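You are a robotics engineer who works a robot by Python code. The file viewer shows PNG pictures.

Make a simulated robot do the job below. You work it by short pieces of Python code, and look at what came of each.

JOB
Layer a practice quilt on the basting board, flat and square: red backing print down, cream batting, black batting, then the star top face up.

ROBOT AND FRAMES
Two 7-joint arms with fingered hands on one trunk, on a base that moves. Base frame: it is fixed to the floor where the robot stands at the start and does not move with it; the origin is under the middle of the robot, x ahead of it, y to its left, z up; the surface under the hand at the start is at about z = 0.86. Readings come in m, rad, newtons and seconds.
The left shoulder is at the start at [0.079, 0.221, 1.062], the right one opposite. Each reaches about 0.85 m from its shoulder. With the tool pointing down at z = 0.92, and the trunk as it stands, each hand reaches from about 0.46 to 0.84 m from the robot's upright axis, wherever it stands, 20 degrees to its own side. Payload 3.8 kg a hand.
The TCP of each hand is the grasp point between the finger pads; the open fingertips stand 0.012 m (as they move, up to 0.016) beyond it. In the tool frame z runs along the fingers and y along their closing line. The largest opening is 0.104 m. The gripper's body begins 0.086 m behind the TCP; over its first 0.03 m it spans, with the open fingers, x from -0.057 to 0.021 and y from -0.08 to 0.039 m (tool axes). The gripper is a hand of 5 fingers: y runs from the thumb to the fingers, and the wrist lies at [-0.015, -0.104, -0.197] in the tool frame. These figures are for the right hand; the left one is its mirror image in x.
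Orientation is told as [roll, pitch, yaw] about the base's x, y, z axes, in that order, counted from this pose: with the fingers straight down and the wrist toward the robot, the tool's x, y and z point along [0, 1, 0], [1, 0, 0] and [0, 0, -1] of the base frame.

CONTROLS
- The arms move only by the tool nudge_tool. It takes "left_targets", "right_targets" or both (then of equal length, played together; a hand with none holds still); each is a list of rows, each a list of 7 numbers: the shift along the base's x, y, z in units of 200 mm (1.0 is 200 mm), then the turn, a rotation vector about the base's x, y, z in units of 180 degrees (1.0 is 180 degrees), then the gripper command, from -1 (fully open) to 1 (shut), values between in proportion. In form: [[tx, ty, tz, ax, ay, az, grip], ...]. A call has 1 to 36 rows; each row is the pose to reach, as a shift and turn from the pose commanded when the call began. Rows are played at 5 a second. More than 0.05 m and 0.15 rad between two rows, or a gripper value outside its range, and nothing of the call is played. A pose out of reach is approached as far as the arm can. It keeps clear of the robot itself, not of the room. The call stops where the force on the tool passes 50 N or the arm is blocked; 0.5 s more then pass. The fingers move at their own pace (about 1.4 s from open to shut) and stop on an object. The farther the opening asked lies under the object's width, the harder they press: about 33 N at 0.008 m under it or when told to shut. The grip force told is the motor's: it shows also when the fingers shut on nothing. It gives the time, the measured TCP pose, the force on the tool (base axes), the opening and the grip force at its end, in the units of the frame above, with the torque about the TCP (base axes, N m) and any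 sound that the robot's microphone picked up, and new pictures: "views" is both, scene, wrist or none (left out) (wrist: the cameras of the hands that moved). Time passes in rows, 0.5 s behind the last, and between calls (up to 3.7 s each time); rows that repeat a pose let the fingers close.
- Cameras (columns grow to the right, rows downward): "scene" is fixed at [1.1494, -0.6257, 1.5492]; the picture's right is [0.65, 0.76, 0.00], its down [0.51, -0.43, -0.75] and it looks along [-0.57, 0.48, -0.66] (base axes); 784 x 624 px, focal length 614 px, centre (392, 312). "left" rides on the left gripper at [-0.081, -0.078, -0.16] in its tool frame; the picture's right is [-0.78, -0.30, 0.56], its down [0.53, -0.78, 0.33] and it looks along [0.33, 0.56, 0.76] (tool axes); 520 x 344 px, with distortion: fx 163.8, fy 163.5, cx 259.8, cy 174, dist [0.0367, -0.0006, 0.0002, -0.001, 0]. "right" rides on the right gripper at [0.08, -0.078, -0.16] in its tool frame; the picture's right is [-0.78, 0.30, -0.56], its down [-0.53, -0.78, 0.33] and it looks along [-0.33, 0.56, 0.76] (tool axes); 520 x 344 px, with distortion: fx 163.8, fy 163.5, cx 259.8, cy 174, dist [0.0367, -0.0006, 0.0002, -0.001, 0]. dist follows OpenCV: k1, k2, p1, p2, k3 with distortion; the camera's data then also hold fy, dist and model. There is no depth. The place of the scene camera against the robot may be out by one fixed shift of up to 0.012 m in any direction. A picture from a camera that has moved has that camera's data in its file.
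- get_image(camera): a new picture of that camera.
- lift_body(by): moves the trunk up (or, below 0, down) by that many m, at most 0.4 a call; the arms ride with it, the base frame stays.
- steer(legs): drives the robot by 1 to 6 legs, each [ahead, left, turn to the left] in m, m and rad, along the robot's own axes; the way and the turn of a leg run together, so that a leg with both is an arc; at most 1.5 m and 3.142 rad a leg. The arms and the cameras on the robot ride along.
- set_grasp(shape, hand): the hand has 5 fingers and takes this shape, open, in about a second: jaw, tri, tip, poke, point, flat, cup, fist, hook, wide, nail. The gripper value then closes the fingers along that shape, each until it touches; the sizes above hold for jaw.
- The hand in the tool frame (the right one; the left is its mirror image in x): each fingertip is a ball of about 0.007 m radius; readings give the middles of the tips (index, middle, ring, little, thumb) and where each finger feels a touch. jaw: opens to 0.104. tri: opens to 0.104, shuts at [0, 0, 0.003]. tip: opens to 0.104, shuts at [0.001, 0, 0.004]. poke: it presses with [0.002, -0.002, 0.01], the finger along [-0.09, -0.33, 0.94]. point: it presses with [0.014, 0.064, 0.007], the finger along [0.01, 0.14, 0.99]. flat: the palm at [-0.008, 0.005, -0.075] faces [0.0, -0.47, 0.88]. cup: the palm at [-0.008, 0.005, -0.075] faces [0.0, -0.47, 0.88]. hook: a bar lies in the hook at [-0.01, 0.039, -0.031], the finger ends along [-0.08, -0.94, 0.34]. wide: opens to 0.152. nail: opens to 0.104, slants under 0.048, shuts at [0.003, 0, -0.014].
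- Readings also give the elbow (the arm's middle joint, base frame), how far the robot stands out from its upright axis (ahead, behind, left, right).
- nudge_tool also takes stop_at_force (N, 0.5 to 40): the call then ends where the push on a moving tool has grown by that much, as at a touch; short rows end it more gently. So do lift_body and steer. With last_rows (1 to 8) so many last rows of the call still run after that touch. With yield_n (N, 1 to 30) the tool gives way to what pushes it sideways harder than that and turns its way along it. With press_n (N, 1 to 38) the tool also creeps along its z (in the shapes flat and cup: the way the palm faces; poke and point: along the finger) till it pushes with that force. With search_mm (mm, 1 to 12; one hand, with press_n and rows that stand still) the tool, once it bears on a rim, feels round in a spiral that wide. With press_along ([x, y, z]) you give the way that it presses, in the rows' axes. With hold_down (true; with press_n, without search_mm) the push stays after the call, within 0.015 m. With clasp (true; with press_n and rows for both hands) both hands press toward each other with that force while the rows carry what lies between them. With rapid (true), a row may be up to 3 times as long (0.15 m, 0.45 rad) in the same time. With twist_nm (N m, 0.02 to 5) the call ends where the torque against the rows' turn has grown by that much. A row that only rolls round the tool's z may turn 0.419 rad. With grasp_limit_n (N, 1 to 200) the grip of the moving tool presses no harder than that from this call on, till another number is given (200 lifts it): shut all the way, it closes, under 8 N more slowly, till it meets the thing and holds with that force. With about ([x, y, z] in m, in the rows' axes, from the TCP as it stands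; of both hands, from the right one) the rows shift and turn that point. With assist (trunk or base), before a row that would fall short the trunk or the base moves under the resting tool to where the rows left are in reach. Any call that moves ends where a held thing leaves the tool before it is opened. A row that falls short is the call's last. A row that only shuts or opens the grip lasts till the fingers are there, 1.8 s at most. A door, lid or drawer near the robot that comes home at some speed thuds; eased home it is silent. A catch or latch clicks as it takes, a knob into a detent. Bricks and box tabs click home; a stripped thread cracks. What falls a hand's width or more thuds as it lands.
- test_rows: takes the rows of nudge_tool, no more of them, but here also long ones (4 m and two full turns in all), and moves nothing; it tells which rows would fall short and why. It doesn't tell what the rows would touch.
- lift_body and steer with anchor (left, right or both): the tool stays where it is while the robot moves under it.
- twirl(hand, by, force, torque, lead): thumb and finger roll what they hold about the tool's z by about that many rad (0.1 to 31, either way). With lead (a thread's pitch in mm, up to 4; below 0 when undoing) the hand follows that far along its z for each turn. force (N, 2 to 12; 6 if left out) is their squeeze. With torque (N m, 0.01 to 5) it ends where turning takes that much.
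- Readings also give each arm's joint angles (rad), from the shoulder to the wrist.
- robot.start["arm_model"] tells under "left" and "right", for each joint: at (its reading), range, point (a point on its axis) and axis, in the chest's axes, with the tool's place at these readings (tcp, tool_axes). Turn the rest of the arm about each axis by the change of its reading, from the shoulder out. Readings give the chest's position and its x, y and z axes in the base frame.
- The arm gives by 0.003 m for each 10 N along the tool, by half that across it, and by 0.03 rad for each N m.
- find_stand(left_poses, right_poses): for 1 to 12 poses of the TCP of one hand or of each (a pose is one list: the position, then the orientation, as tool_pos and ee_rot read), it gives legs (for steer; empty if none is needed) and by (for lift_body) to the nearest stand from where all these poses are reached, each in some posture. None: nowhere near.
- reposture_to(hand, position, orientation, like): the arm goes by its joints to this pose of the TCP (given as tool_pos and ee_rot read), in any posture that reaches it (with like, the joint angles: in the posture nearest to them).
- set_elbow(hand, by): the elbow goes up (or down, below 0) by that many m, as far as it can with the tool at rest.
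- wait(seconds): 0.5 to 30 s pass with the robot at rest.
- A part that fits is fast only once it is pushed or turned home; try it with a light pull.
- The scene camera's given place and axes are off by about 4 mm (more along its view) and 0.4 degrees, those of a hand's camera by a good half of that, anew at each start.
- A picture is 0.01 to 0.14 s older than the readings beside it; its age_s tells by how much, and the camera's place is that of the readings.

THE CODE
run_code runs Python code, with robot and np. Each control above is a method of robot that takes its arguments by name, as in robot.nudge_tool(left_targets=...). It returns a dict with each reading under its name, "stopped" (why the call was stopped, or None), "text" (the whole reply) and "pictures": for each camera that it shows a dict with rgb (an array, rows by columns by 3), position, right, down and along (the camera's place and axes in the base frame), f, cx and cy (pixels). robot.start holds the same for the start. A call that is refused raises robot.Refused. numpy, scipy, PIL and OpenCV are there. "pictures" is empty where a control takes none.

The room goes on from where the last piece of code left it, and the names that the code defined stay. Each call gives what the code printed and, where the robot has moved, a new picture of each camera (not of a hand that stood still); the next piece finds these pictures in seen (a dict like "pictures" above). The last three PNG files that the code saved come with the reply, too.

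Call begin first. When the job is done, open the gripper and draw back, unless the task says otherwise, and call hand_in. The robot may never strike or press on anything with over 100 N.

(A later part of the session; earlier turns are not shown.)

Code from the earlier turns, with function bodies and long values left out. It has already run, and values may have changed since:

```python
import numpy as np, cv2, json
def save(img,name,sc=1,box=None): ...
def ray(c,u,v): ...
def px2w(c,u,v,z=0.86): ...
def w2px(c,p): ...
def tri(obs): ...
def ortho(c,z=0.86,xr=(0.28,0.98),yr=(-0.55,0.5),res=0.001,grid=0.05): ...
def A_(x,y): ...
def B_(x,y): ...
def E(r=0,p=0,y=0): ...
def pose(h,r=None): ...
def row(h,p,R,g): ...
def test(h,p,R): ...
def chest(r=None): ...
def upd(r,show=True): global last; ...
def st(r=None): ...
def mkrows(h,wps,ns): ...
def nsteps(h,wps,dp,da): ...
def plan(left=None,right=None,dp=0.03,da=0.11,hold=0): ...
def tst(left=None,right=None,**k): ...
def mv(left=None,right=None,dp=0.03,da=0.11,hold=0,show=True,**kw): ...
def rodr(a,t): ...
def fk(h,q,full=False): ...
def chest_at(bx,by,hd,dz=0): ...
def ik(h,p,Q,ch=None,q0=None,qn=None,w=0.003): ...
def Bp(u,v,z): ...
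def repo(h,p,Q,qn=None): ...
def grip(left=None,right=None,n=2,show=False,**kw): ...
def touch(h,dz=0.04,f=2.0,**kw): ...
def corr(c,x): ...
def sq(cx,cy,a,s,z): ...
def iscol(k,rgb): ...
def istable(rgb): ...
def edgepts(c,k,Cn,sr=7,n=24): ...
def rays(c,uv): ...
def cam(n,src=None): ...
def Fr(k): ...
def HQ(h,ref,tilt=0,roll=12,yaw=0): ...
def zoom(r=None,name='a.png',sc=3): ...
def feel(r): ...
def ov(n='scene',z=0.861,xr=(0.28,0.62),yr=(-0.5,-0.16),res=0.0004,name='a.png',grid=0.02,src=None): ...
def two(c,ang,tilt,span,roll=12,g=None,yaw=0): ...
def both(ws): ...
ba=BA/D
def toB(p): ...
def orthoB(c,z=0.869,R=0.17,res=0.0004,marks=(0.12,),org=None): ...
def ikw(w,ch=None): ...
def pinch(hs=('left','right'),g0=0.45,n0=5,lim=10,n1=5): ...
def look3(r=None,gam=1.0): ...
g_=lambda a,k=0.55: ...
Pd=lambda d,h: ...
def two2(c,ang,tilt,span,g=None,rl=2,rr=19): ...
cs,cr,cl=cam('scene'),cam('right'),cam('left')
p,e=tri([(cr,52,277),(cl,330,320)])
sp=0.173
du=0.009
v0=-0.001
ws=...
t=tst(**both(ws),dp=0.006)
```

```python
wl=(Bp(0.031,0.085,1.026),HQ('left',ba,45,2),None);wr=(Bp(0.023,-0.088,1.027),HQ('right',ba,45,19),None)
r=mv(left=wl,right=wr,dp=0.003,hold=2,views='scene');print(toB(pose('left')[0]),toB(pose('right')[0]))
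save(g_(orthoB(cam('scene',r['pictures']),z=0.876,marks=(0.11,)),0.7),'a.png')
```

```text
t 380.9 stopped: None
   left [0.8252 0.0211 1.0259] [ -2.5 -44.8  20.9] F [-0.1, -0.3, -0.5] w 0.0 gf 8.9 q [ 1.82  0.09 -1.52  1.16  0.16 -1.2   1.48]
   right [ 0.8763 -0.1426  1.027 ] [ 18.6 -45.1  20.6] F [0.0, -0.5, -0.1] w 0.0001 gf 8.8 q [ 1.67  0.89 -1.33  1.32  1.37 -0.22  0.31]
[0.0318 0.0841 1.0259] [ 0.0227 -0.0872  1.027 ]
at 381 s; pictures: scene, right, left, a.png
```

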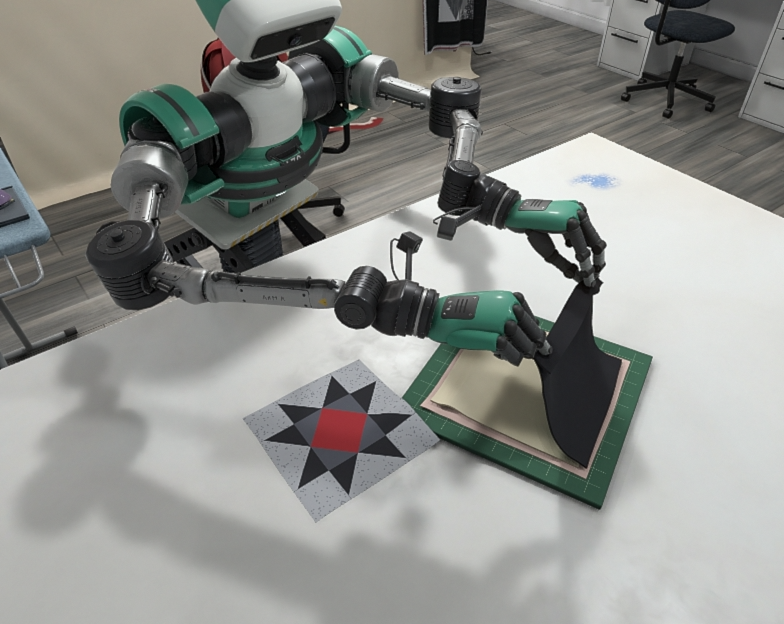

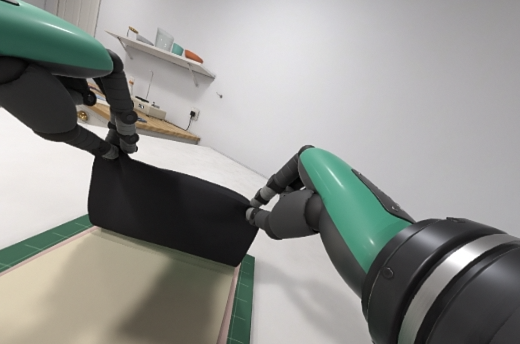

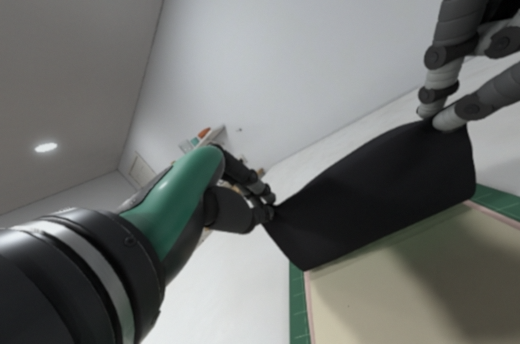

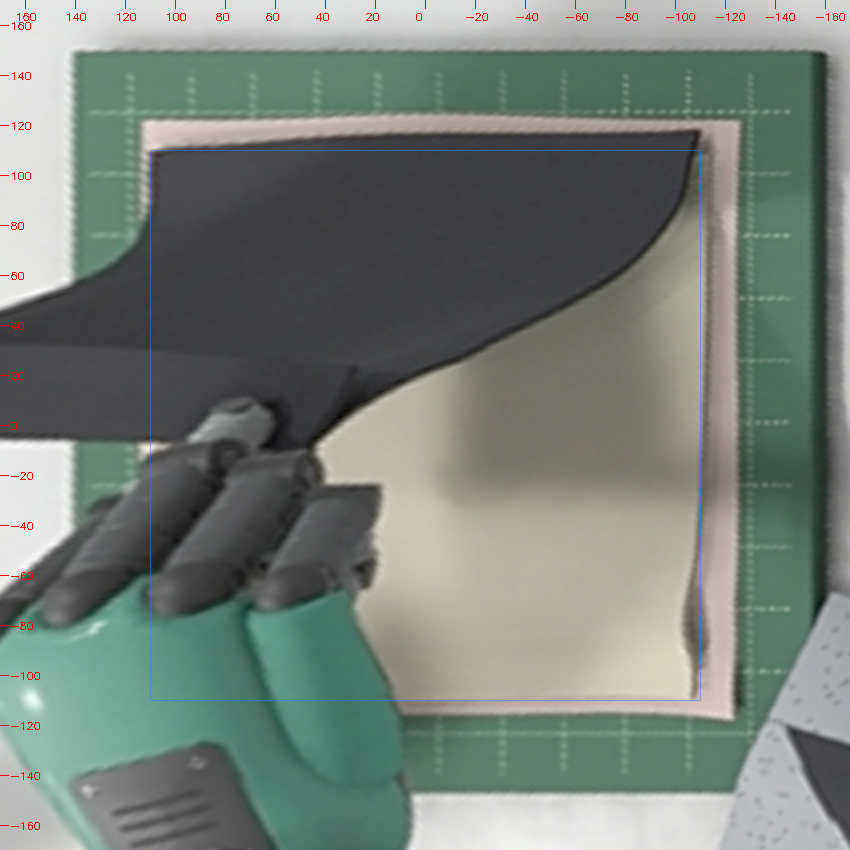

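```python
wl=(Bp(0.034,0.085,1.026),HQ('left',ba,45,2),None);wr=(Bp(0.024,-0.088,1.036),HQ('right',ba,45,19),None)
r=mv(left=wl,right=wr,dp=0.002,hold=2,views='scene');print(toB(pose('left')[0]),toB(pose('right')[0]))
save(g_(orthoB(cam('scene',r['pictures']),z=0.876,marks=(0.11,)),0.7),'a.png')
```

```text
t 382.4 stopped: None
   left [0.8251 0.0226 1.0256] [ -1.8 -44.9  20.2] F [-0.3, -0.2, 0.0] w 0.0 gf 8.8 q [ 1.82  0.1  -1.52  1.16  0.16 -1.19  1.48]
   right [ 0.8766 -0.1447  1.037 ] [ 19.3 -44.8  20.1] F [0.2, 0.1, -0.6] w 0.0001 gf 9.2 q [ 1.69  0.88 -1.32  1.32  1.41 -0.24  0.29]
[0.0322 0.0855 1.0256] [ 0.0222 -0.0892  1.037 ]
at 382 s; pictures: scene, right, a.png
```

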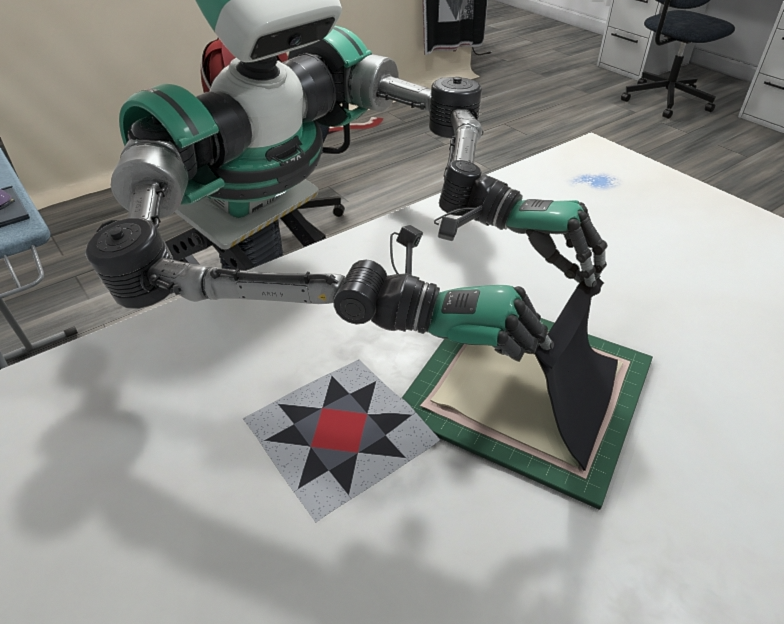

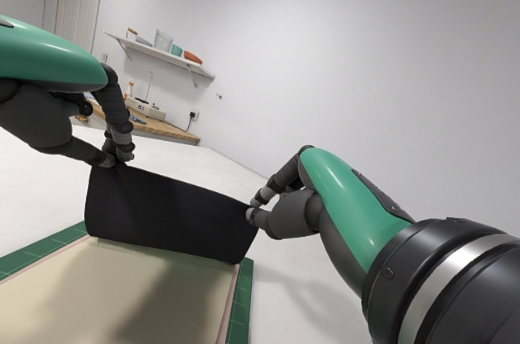

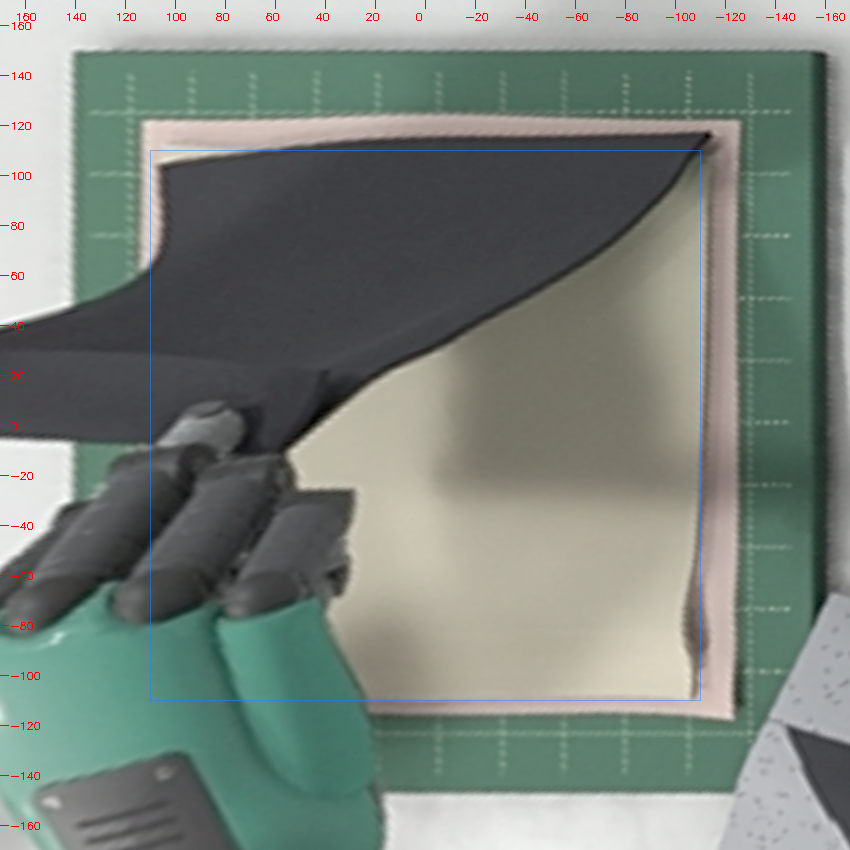

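```python
def two3(u,z,tilt,dl,dr,v0=-0.001,sp=0.173,g=None):
    return (Bp(u+dl,v0+sp/2,z),HQ('left',ba,tilt,2),g),(Bp(u+dr,v0-sp/2,z),HQ('right',ba,tilt,19),g)
dl,dr=0.009,0.003
r=mv(**both([two3(0.06,1.048,47,dl,dr),two3(0.095,1.066,48,dl,dr),two3(0.102,1.085,48,dl,dr)]),dp=0.006,hold=2)
r=mv(**both([two3(0.102,1.078,48,dl,dr)]),dp=0.005,hold=3);print(toB(pose('left')[0]),toB(pose('right')[0]))
ws=[two3(0.098,1.064,48,dl,dr),two3(0.078,1.055,48,dl,dr),two3(0.053,1.042,47,dl,dr),two3(0.03,1.025,45,dl,dr)]
r=mv(**both(ws),dp=0.006,hold=2,views='scene');print(toB(pose('left')[0]),toB(pose('right')[0]));feel(r)
save(g_(orthoB(cam('scene',r['pictures']),z=0.876,marks=(0.11,)),0.7),'a.png')
```

```text
t 386.7 stopped: None
   left [0.9007 0.0508 1.0844] [ -1.8 -48.1  20.3] F [-0.3, -0.4, 0.2] w 0.0 gf 9.1 q [ 1.91 -0.18 -1.48  0.48  0.22 -0.81  1.34]
   right [ 0.9529 -0.1131  1.0837] [ 19.1 -48.   20.7] F [0.2, 0.6, 0.2] w 0.0001 gf 9.2 q [ 1.71  0.45 -1.    0.67  1.84 -0.42 -0.51]
t 387.9 stopped: None
   left [0.8985 0.0514 1.0784] [ -1.7 -48.2  20.2] F [-0.9, 1.0, -0.5] w 0.0 gf 9.0 q [ 1.89 -0.16 -1.49  0.53  0.2  -0.83  1.36]
   right [ 0.9549 -0.1142  1.0772] [ 19.1 -47.9  20.2] F [-1.0, -0.6, 0.2] w 0.0001 gf 9.1 q [ 1.7   0.46 -1.    0.67  1.84 -0.4  -0.51]
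[0.1111 0.087  1.0784] [ 0.1063 -0.0879  1.0772]
t 391.8 stopped: None
   left [0.8301 0.0246 1.0253] [ -2.5 -44.9  20.7] F [0.6, -0.2, -0.5] w 0.0 gf 9.3 q [ 1.81  0.09 -1.51  1.14  0.16 -1.17  1.48]
   right [ 0.8866 -0.1412  1.0255] [ 18.7 -45.6  20.6] F [-0.1, 0.1, -0.2] w 0.0001 gf 9.3 q [ 1.7   0.85 -1.37  1.26  1.5  -0.19  0.19]
[0.0376 0.0857 1.0253] [ 0.0328 -0.0894  1.0255]
   left idx [-0.0104, 0.0024, 0.0039] th [0.0002, -0.0099, 0.0039] touch None mean [-0.53, 0.07, -0.09]
   right idx [0.0018, 0.0044, 0.0042] th [0.0011, -0.011, 0.005] touch None mean [0.2, 0.04, -0.12]
at 392 s; pictures: scene, right, left, a.png
```

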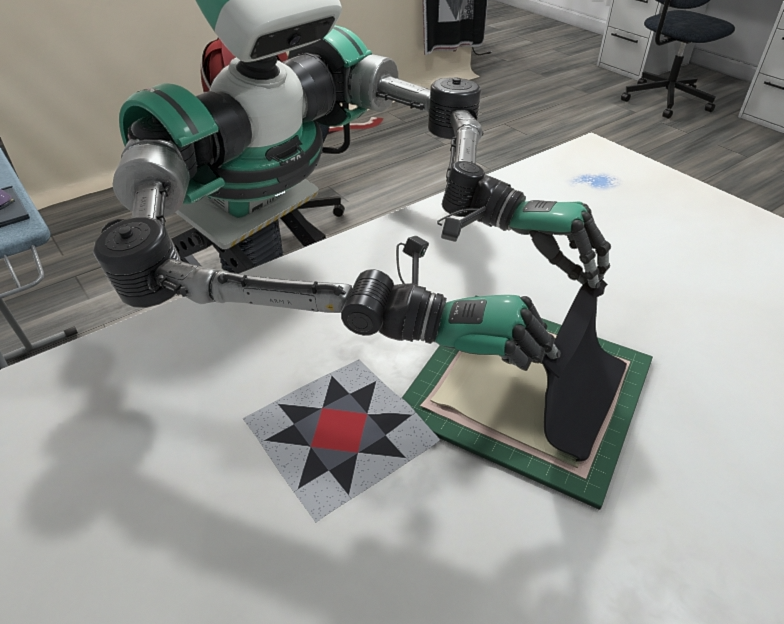

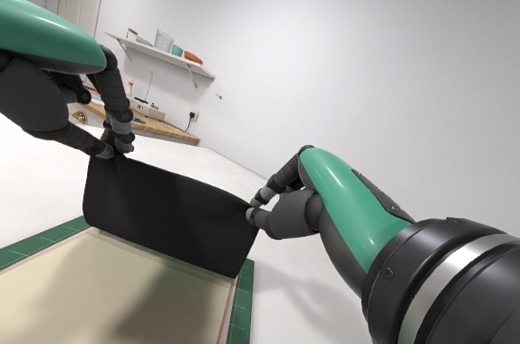

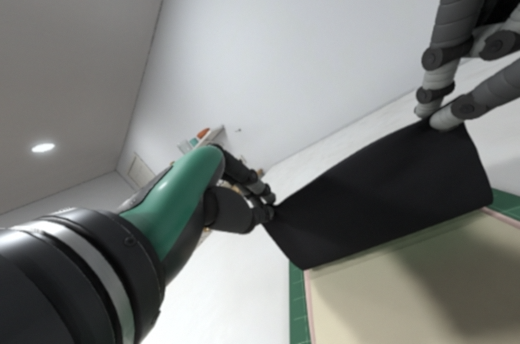

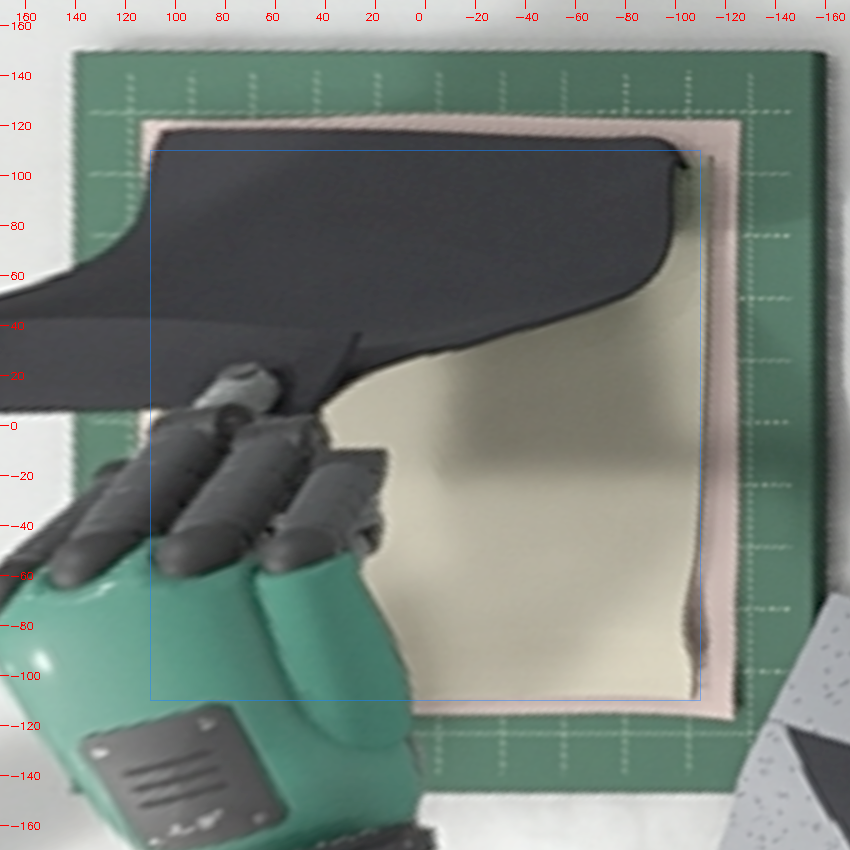

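```python
r=mv(**both([two3(0.028,1.029,45,0.004,-0.001)]),dp=0.002,hold=2,views='scene');print(toB(pose('left')[0]),toB(pose('right')[0]))
save(g_(orthoB(cam('scene',r['pictures']),z=0.876,marks=(0.11,)),0.7),'a.png')
```

```text
t 393.6 stopped: None
   left [0.8256 0.0211 1.0287] [ -2.5 -44.9  20.6] F [0.5, -0.8, 0.1] w 0.0 gf 8.8 q [ 1.82  0.1  -1.51  1.16  0.16 -1.19  1.48]
   right [ 0.8806 -0.1399  1.0286] [ 18.9 -44.9  20.5] F [-0.1, 0.2, 0.4] w 0.0001 gf 9.1 q [ 1.7   0.87 -1.37  1.3   1.43 -0.21  0.28]
[0.0322 0.0839 1.0287] [ 0.0277 -0.0861  1.0286]
at 394 s; pictures: scene, right, left, a.png
```

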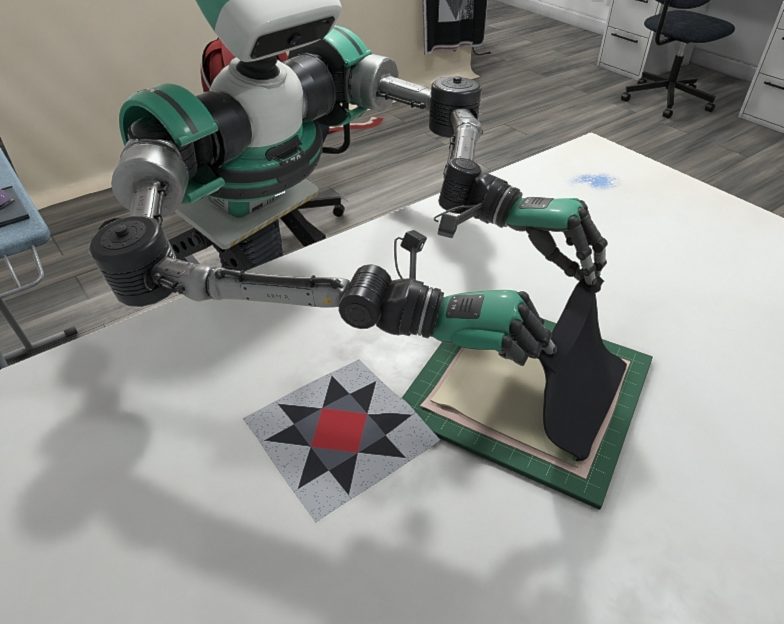

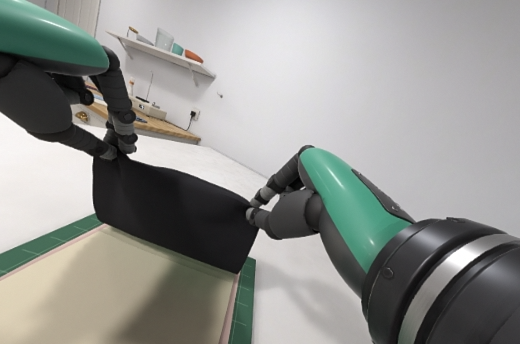

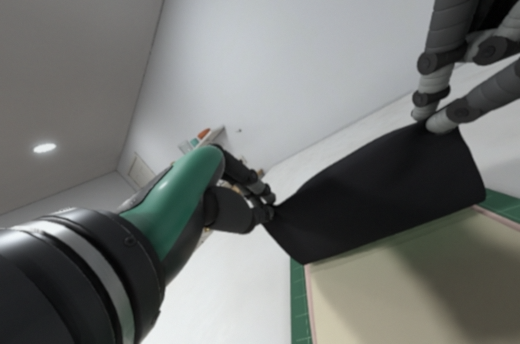

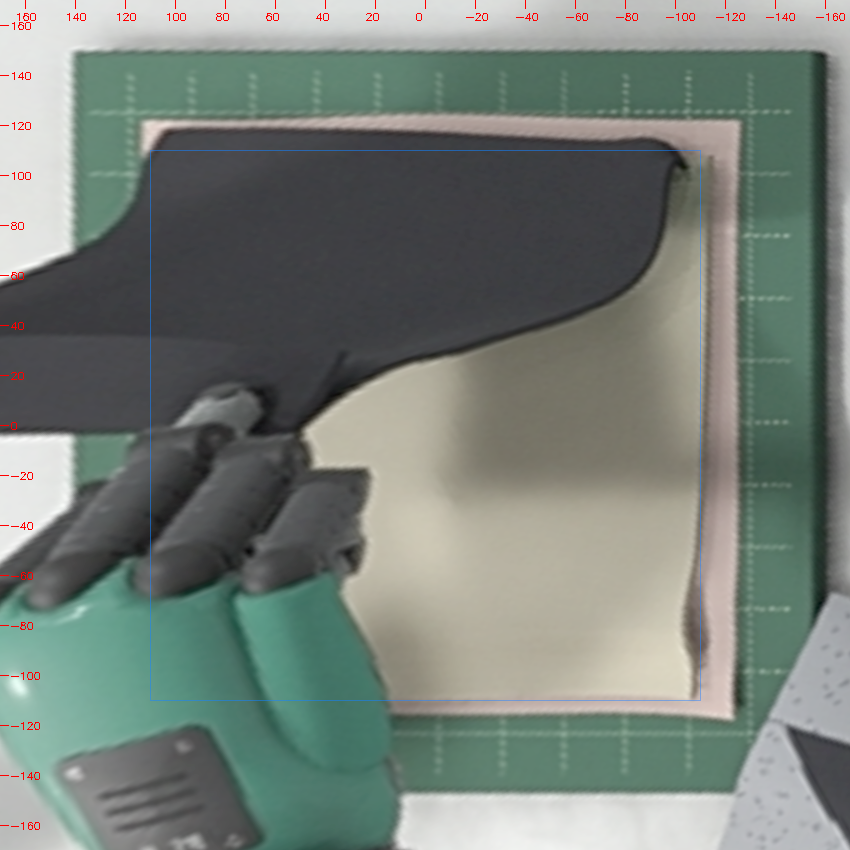

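```python
r=mv(**both([two3(0.017,1.029,45,0.003,-0.001)]),dp=0.002,hold=2,views='scene');print(toB(pose('left')[0]),toB(pose('right')[0]))
save(g_(orthoB(cam('scene',r['pictures']),z=0.876,marks=(0.11,)),0.7),'a.png');save(g_(r['pictures']['scene']['rgb'],0.7),'b.png',6,(520,330,670,490))
```

```text
t 395.6 stopped: None
   left [0.8136 0.0178 1.0293] [ -1.6 -44.9  20. ] F [0.2, 0.3, 0.2] w 0.0 gf 8.8 q [ 1.84  0.12 -1.53  1.23  0.18 -1.23  1.49]
   right [ 0.8704 -0.1451  1.0312] [ 19.  -44.9  20.4] F [-0.1, -0.2, 0.9] w 0.0001 gf 8.7 q [ 1.7   0.92 -1.36  1.36  1.34 -0.22  0.37]
[0.0198 0.085  1.0293] [ 0.0163 -0.0875  1.0312]
at 396 s; pictures: scene, right, left, a.png, b.png
```

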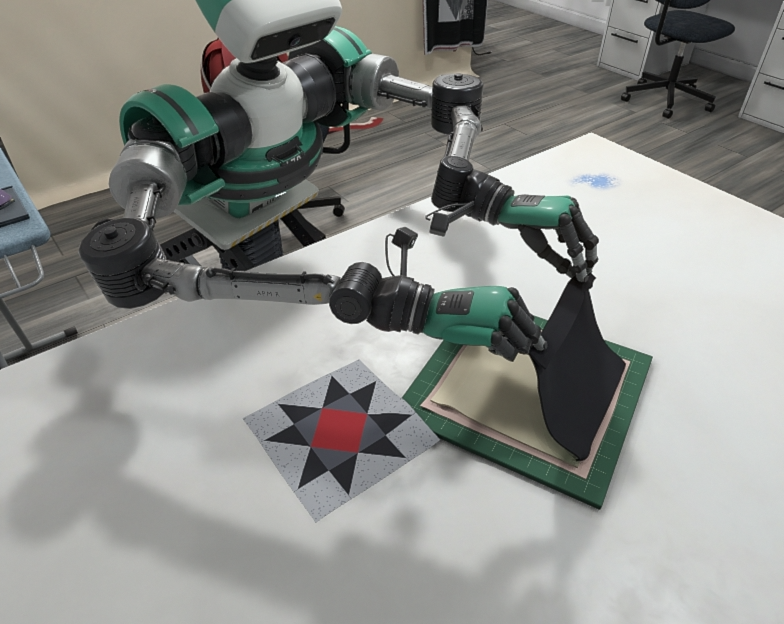

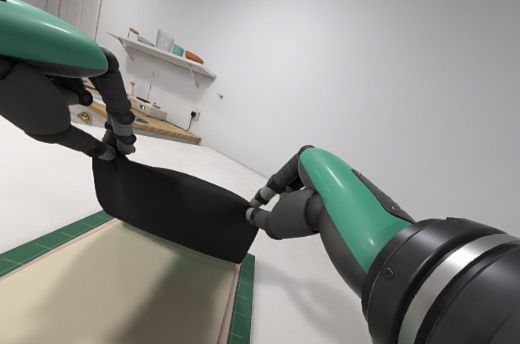

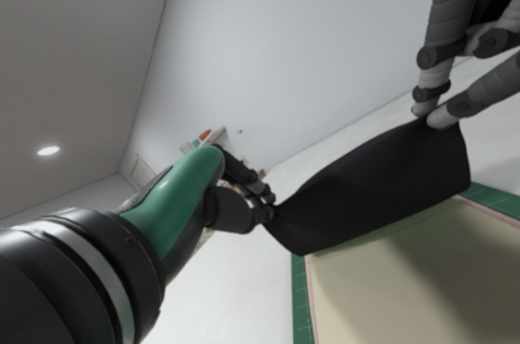

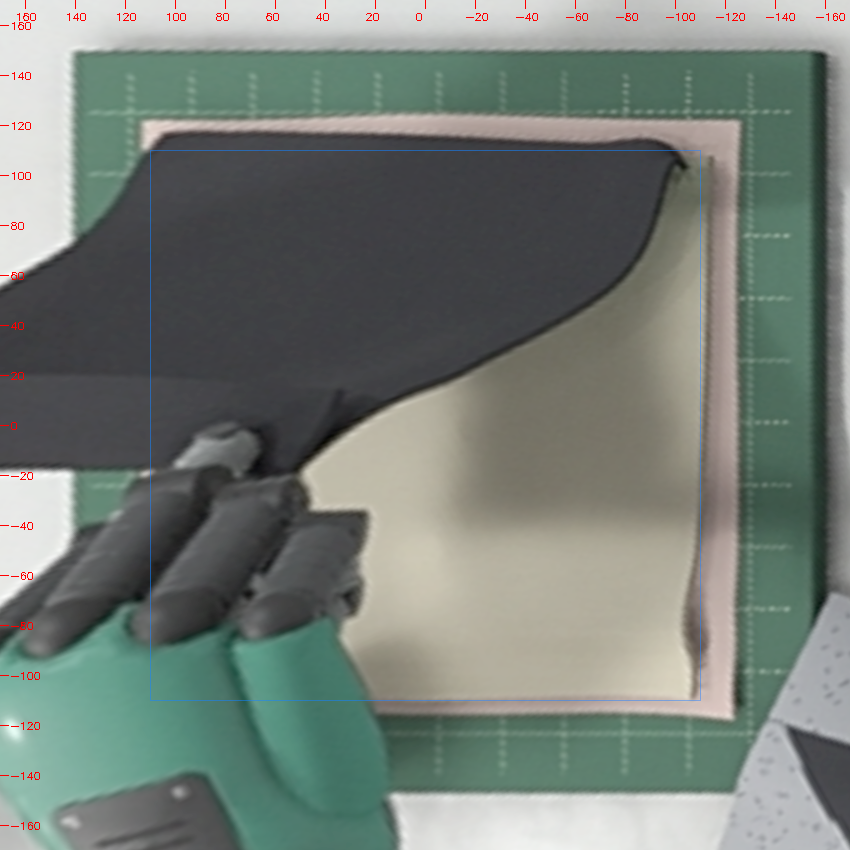

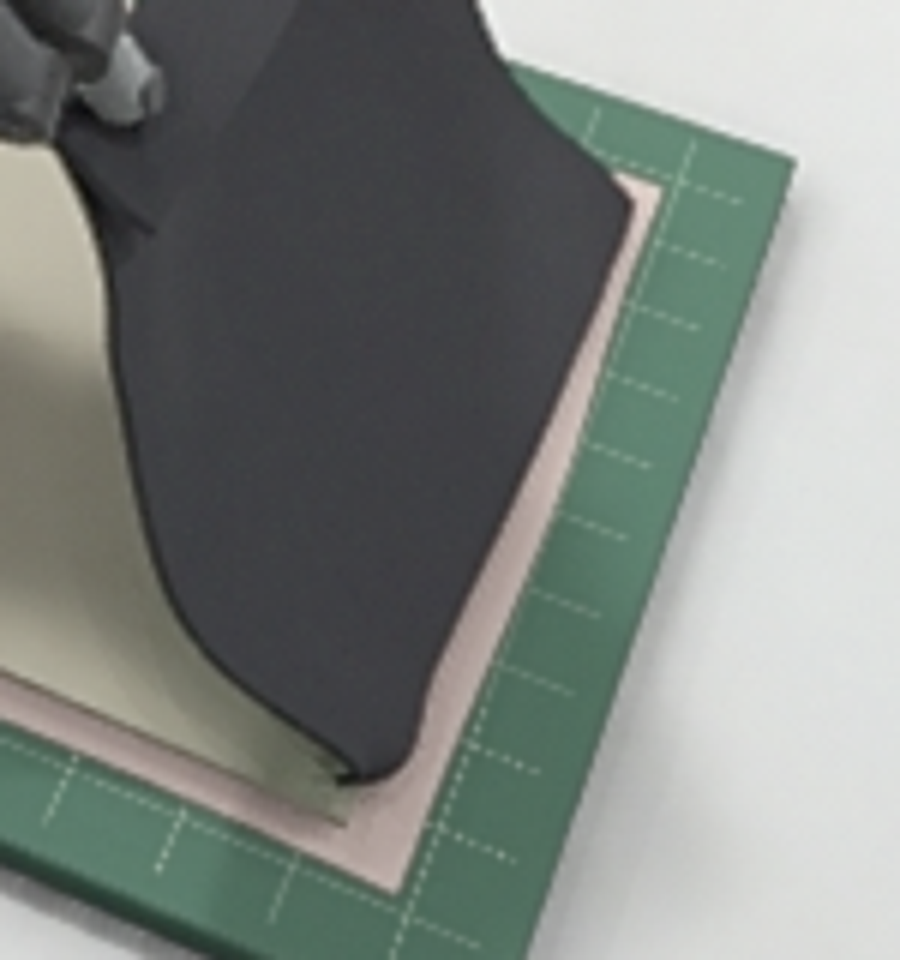

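```python
r=mv(**both([two3(0.010,1.030,45,0.003,-0.001)]),dp=0.0015,hold=2,views='scene');print(toB(pose('left')[0]),toB(pose('right')[0]))
save(g_(orthoB(cam('scene',r['pictures']),z=0.876,marks=(0.11,)),0.7),'a.png');save(g_(r['pictures']['scene']['rgb'],0.7),'b.png',6,(520,330,670,490))
```

```text
t 397.2 stopped: None
   left [0.8077 0.0162 1.0309] [ -2.1 -45.3  20.4] F [-0.8, -0.3, -0.9] w 0.0 gf 8.8 q [ 1.83  0.13 -1.53  1.26  0.17 -1.26  1.5 ]
   right [ 0.8631 -0.1479  1.0281] [ 18.9 -44.9  20.5] F [0.0, -0.9, 0.3] w 0.0001 gf 8.7 q [ 1.68  0.94 -1.35  1.4   1.28 -0.22  0.43]
[0.0137 0.0856 1.0309] [ 0.0085 -0.0875  1.0281]
at 397 s; pictures: scene, right, left, a.png, b.png
```

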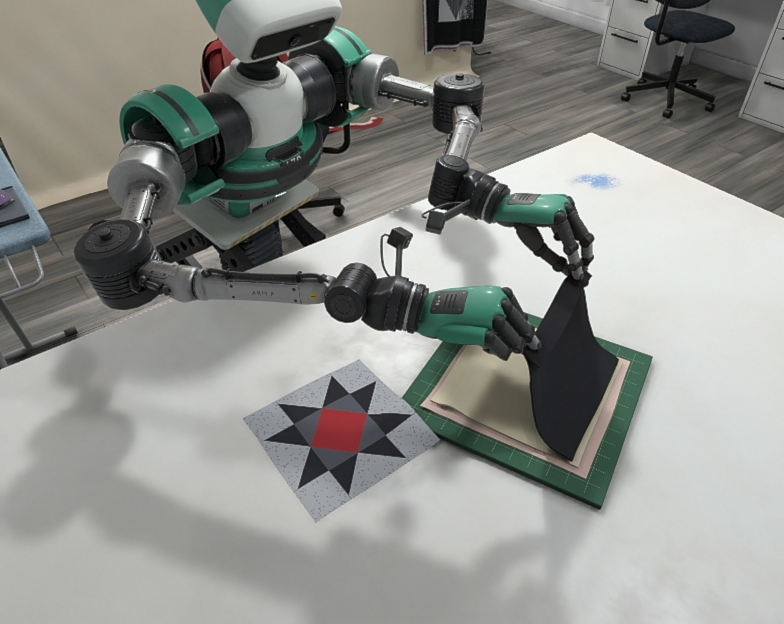

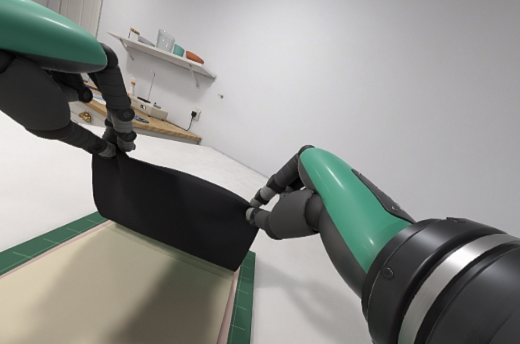

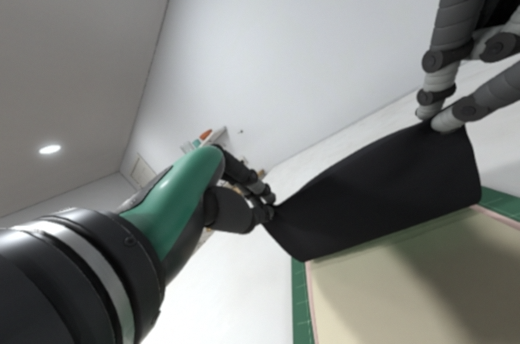

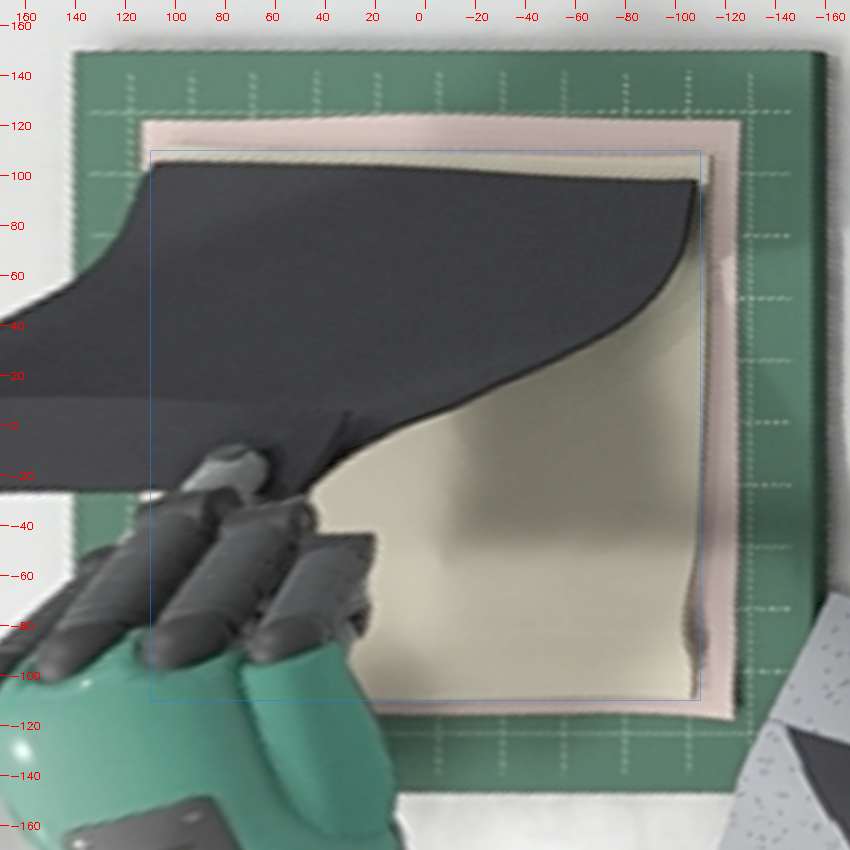

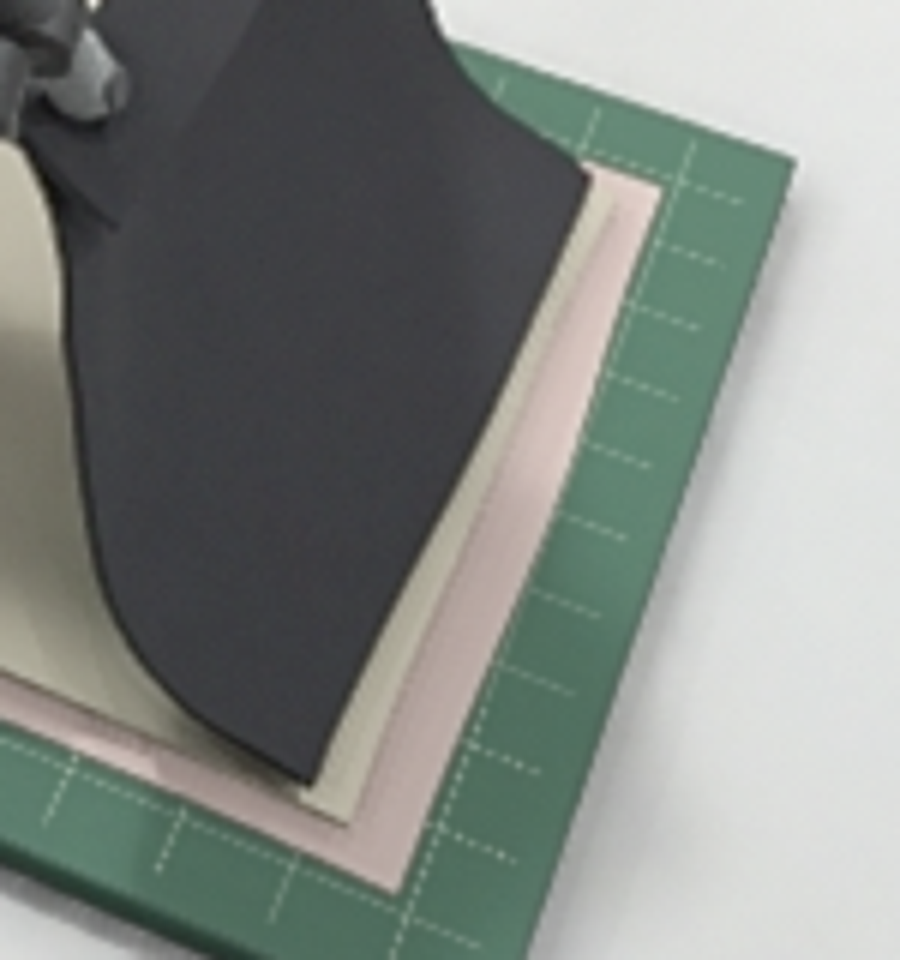

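```python
dl,dr=0.010,0.006
r=mv(**both([two3(0.06,1.058,47,dl,dr),two3(0.102,1.085,48,dl,dr)]),dp=0.006,hold=2)
r=mv(**both([two3(0.102,1.078,48,dl,dr)]),dp=0.005,hold=3,views='scene');print(toB(pose('left')[0]),toB(pose('right')[0]))
save(g_(r['pictures']['scene']['rgb'],0.7),'b.png',6,(520,330,670,490))
ws=[two3(0.098,1.065,48,dl,dr),two3(0.078,1.058,48,dl,dr),two3(0.053,1.046,47,dl,dr),two3(0.028,1.029,45,dl,dr)]
r=mv(**both(ws),dp=0.006,hold=2,views='scene');print(toB(pose('left')[0]),toB(pose('right')[0]));feel(r)
save(g_(orthoB(cam('scene',r['pictures']),z=0.876,marks=(0.11,)),0.7),'a.png')
```

```text
t 401.9 stopped: None
   left [0.8988 0.0508 1.0847] [ -1.7 -48.   20.1] F [0.2, 0.1, 0.2] w 0.0 gf 8.9 q [ 1.9  -0.18 -1.46  0.5   0.2  -0.82  1.33]
   right [ 0.9572 -0.1121  1.0851] [ 19.4 -47.7  20.1] F [0.4, 0.3, 0.2] w 0.0001 gf 9.0 q [ 1.73  0.44 -1.01  0.63  1.87 -0.42 -0.53]
t 403.2 stopped: None
   left [0.9017 0.0514 1.0776] [ -1.5 -48.1  20.1] F [0.2, -0.5, 0.3] w 0.0 gf 9.4 q [ 1.89 -0.19 -1.46  0.48  0.18 -0.81  1.34]
   right [ 0.9558 -0.1131  1.0789] [ 19.  -48.5  20.3] F [-0.5, -0.2, 0.1] w 0.0001 gf 9.5 q [ 1.7   0.46 -1.    0.67  1.87 -0.39 -0.53]
[0.1141 0.0858 1.0776] [ 0.1075 -0.0872  1.0789]
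t 407.8 stopped: None
   left [0.8293 0.0241 1.029 ] [ -2.8 -44.9  21. ] F [-0.3, 0.1, 0.0] w 0.0 gf 8.8 q [ 1.82  0.09 -1.51  1.14  0.16 -1.18  1.48]
   right [ 0.8873 -0.1389  1.0304] [ 19.  -45.   20.5] F [-0.1, 0.0, -0.7] w 0.0001 gf 9.0 q [ 1.73  0.85 -1.41  1.25  1.54 -0.2   0.18]
[0.0367 0.0855 1.029 ] [ 0.0343 -0.0875  1.0304]
   left idx [-0.0104, 0.0024, 0.0039] th [0.0002, -0.0099, 0.0039] touch None mean [0.14, -0.09, -0.1]
   right idx [0.0018, 0.0044, 0.0042] th [0.0011, -0.011, 0.005] touch None mean [-0.19, 0.17, -0.48]
at 408 s; pictures: scene, right, left, b.png, a.png
```

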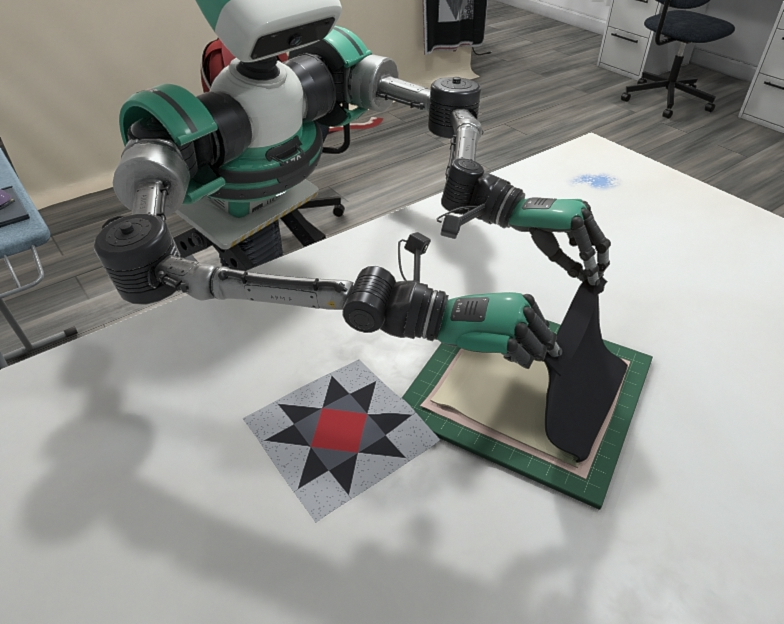

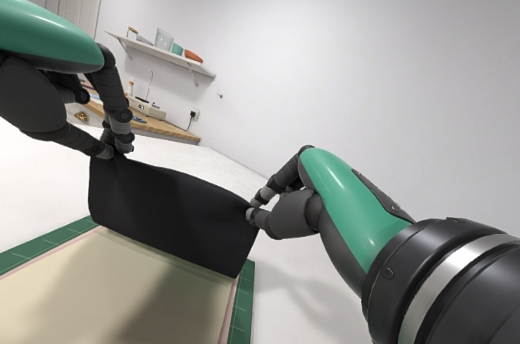

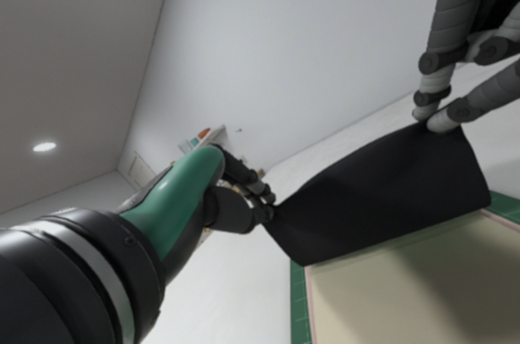

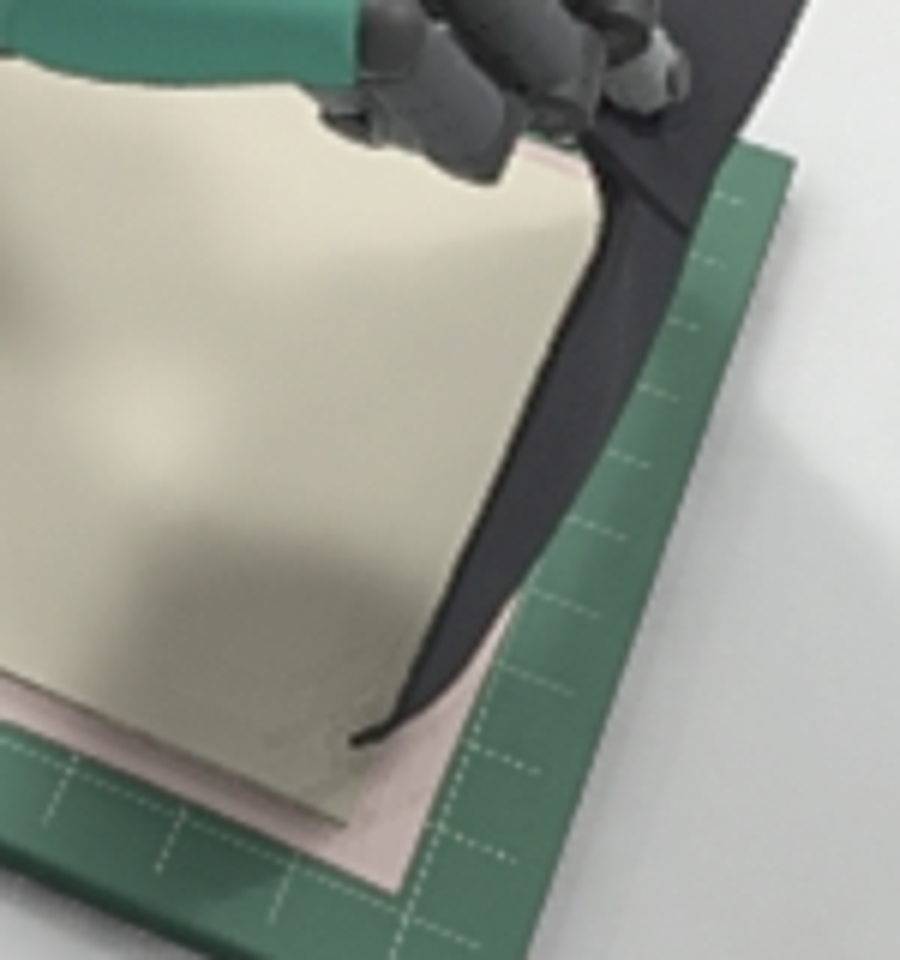

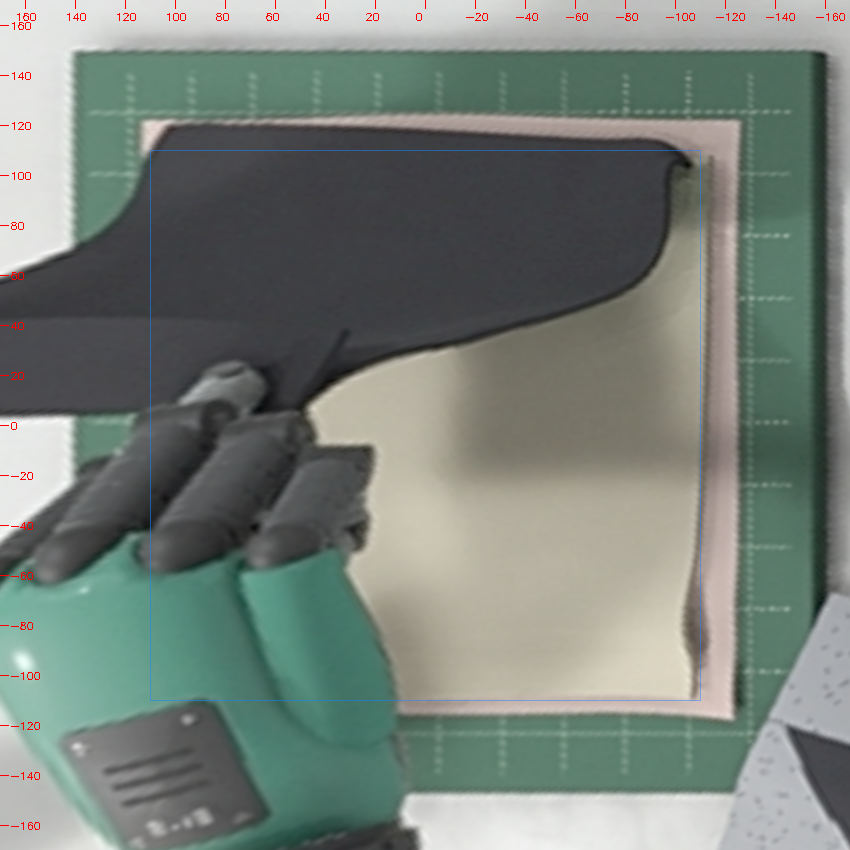

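```python
dl,dr=0.018,0.017
ws=[two3(0.06,1.058,48,0.012,0.01),two3(0.102,1.085,50,dl,dr)]
print(tst(**both(ws),dp=0.006))
r=mv(**both(ws),dp=0.006,hold=2)
r=mv(**both([two3(0.102,1.078,50,dl,dr)]),dp=0.005,hold=3);print(toB(pose('left')[0]),toB(pose('right')[0]))
ws=[two3(0.098,1.065,50,dl,dr),two3(0.078,1.058,49,dl,dr),two3(0.053,1.046,47,dl,dr),two3(0.028,1.031,45,dl,dr),two3(0.012,1.029,45,dl,dr)]
r=mv(**both(ws),dp=0.005,hold=2,views='scene');print(toB(pose('left')[0]),toB(pose('right')[0]));feel(r)
save(g_(orthoB(cam('scene',r['pictures']),z=0.876,marks=(0.11,)),0.7),'a.png')
```

```text
every row is in reach
t 412.3 stopped: None
   left [0.9081 0.0535 1.0849] [ -1.5 -50.1  20.2] F [-0.3, 0.5, 0.9] w 0.0 gf 9.0 q [ 1.9  -0.26 -1.48  0.35  0.16 -0.73  1.37]
   right [ 0.9671 -0.1108  1.0841] [ 19.  -50.   20.4] F [-0.3, -0.3, -0.5] w 0.0001 gf 9.0 q [ 1.73  0.36 -0.91  0.5   1.96 -0.43 -0.75]
t 413.9 stopped: None
   left [0.9068 0.0528 1.0793] [ -2.1 -50.   20.2] F [-1.0, -0.1, 0.0] w 0.0 gf 9.1 q [ 1.88 -0.22 -1.49  0.41  0.15 -0.75  1.4 ]
   right [ 0.9662 -0.1073  1.0769] [ 19.  -50.   20.4] F [0.2, 0.4, -0.3] w 0.0001 gf 8.9 q [ 1.71  0.37 -0.91  0.52  1.96 -0.41 -0.74]
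[0.1193 0.0854 1.0793] [ 0.1193 -0.0854  1.0769]
t 419.3 stopped: None
   left [0.8236 0.0209 1.0276] [ -2.1 -44.7  20.6] F [0.4, -0.7, 0.0] w 0.0 gf 8.8 q [ 1.83  0.1  -1.53  1.17  0.18 -1.2   1.49]
   right [ 0.8824 -0.1427  1.0285] [ 18.9 -45.1  20.6] F [0.0, 1.3, 0.4] w 0.0001 gf 9.5 q [ 1.73  0.87 -1.41  1.28  1.52 -0.19  0.21]
[0.0302 0.0845 1.0276] [ 0.0284 -0.0894  1.0285]
   left idx [-0.0104, 0.0024, 0.0039] th [0.0002, -0.0099, 0.0039] touch None mean [0.39, -1.43, -0.05]
   right idx [0.0035, 0.0012, 0.0029] th [-0.0038, -0.0108, 0.0033] touch None mean [-0.82, 1.22, 0.26]
at 419 s; pictures: scene, right, left, a.png
```

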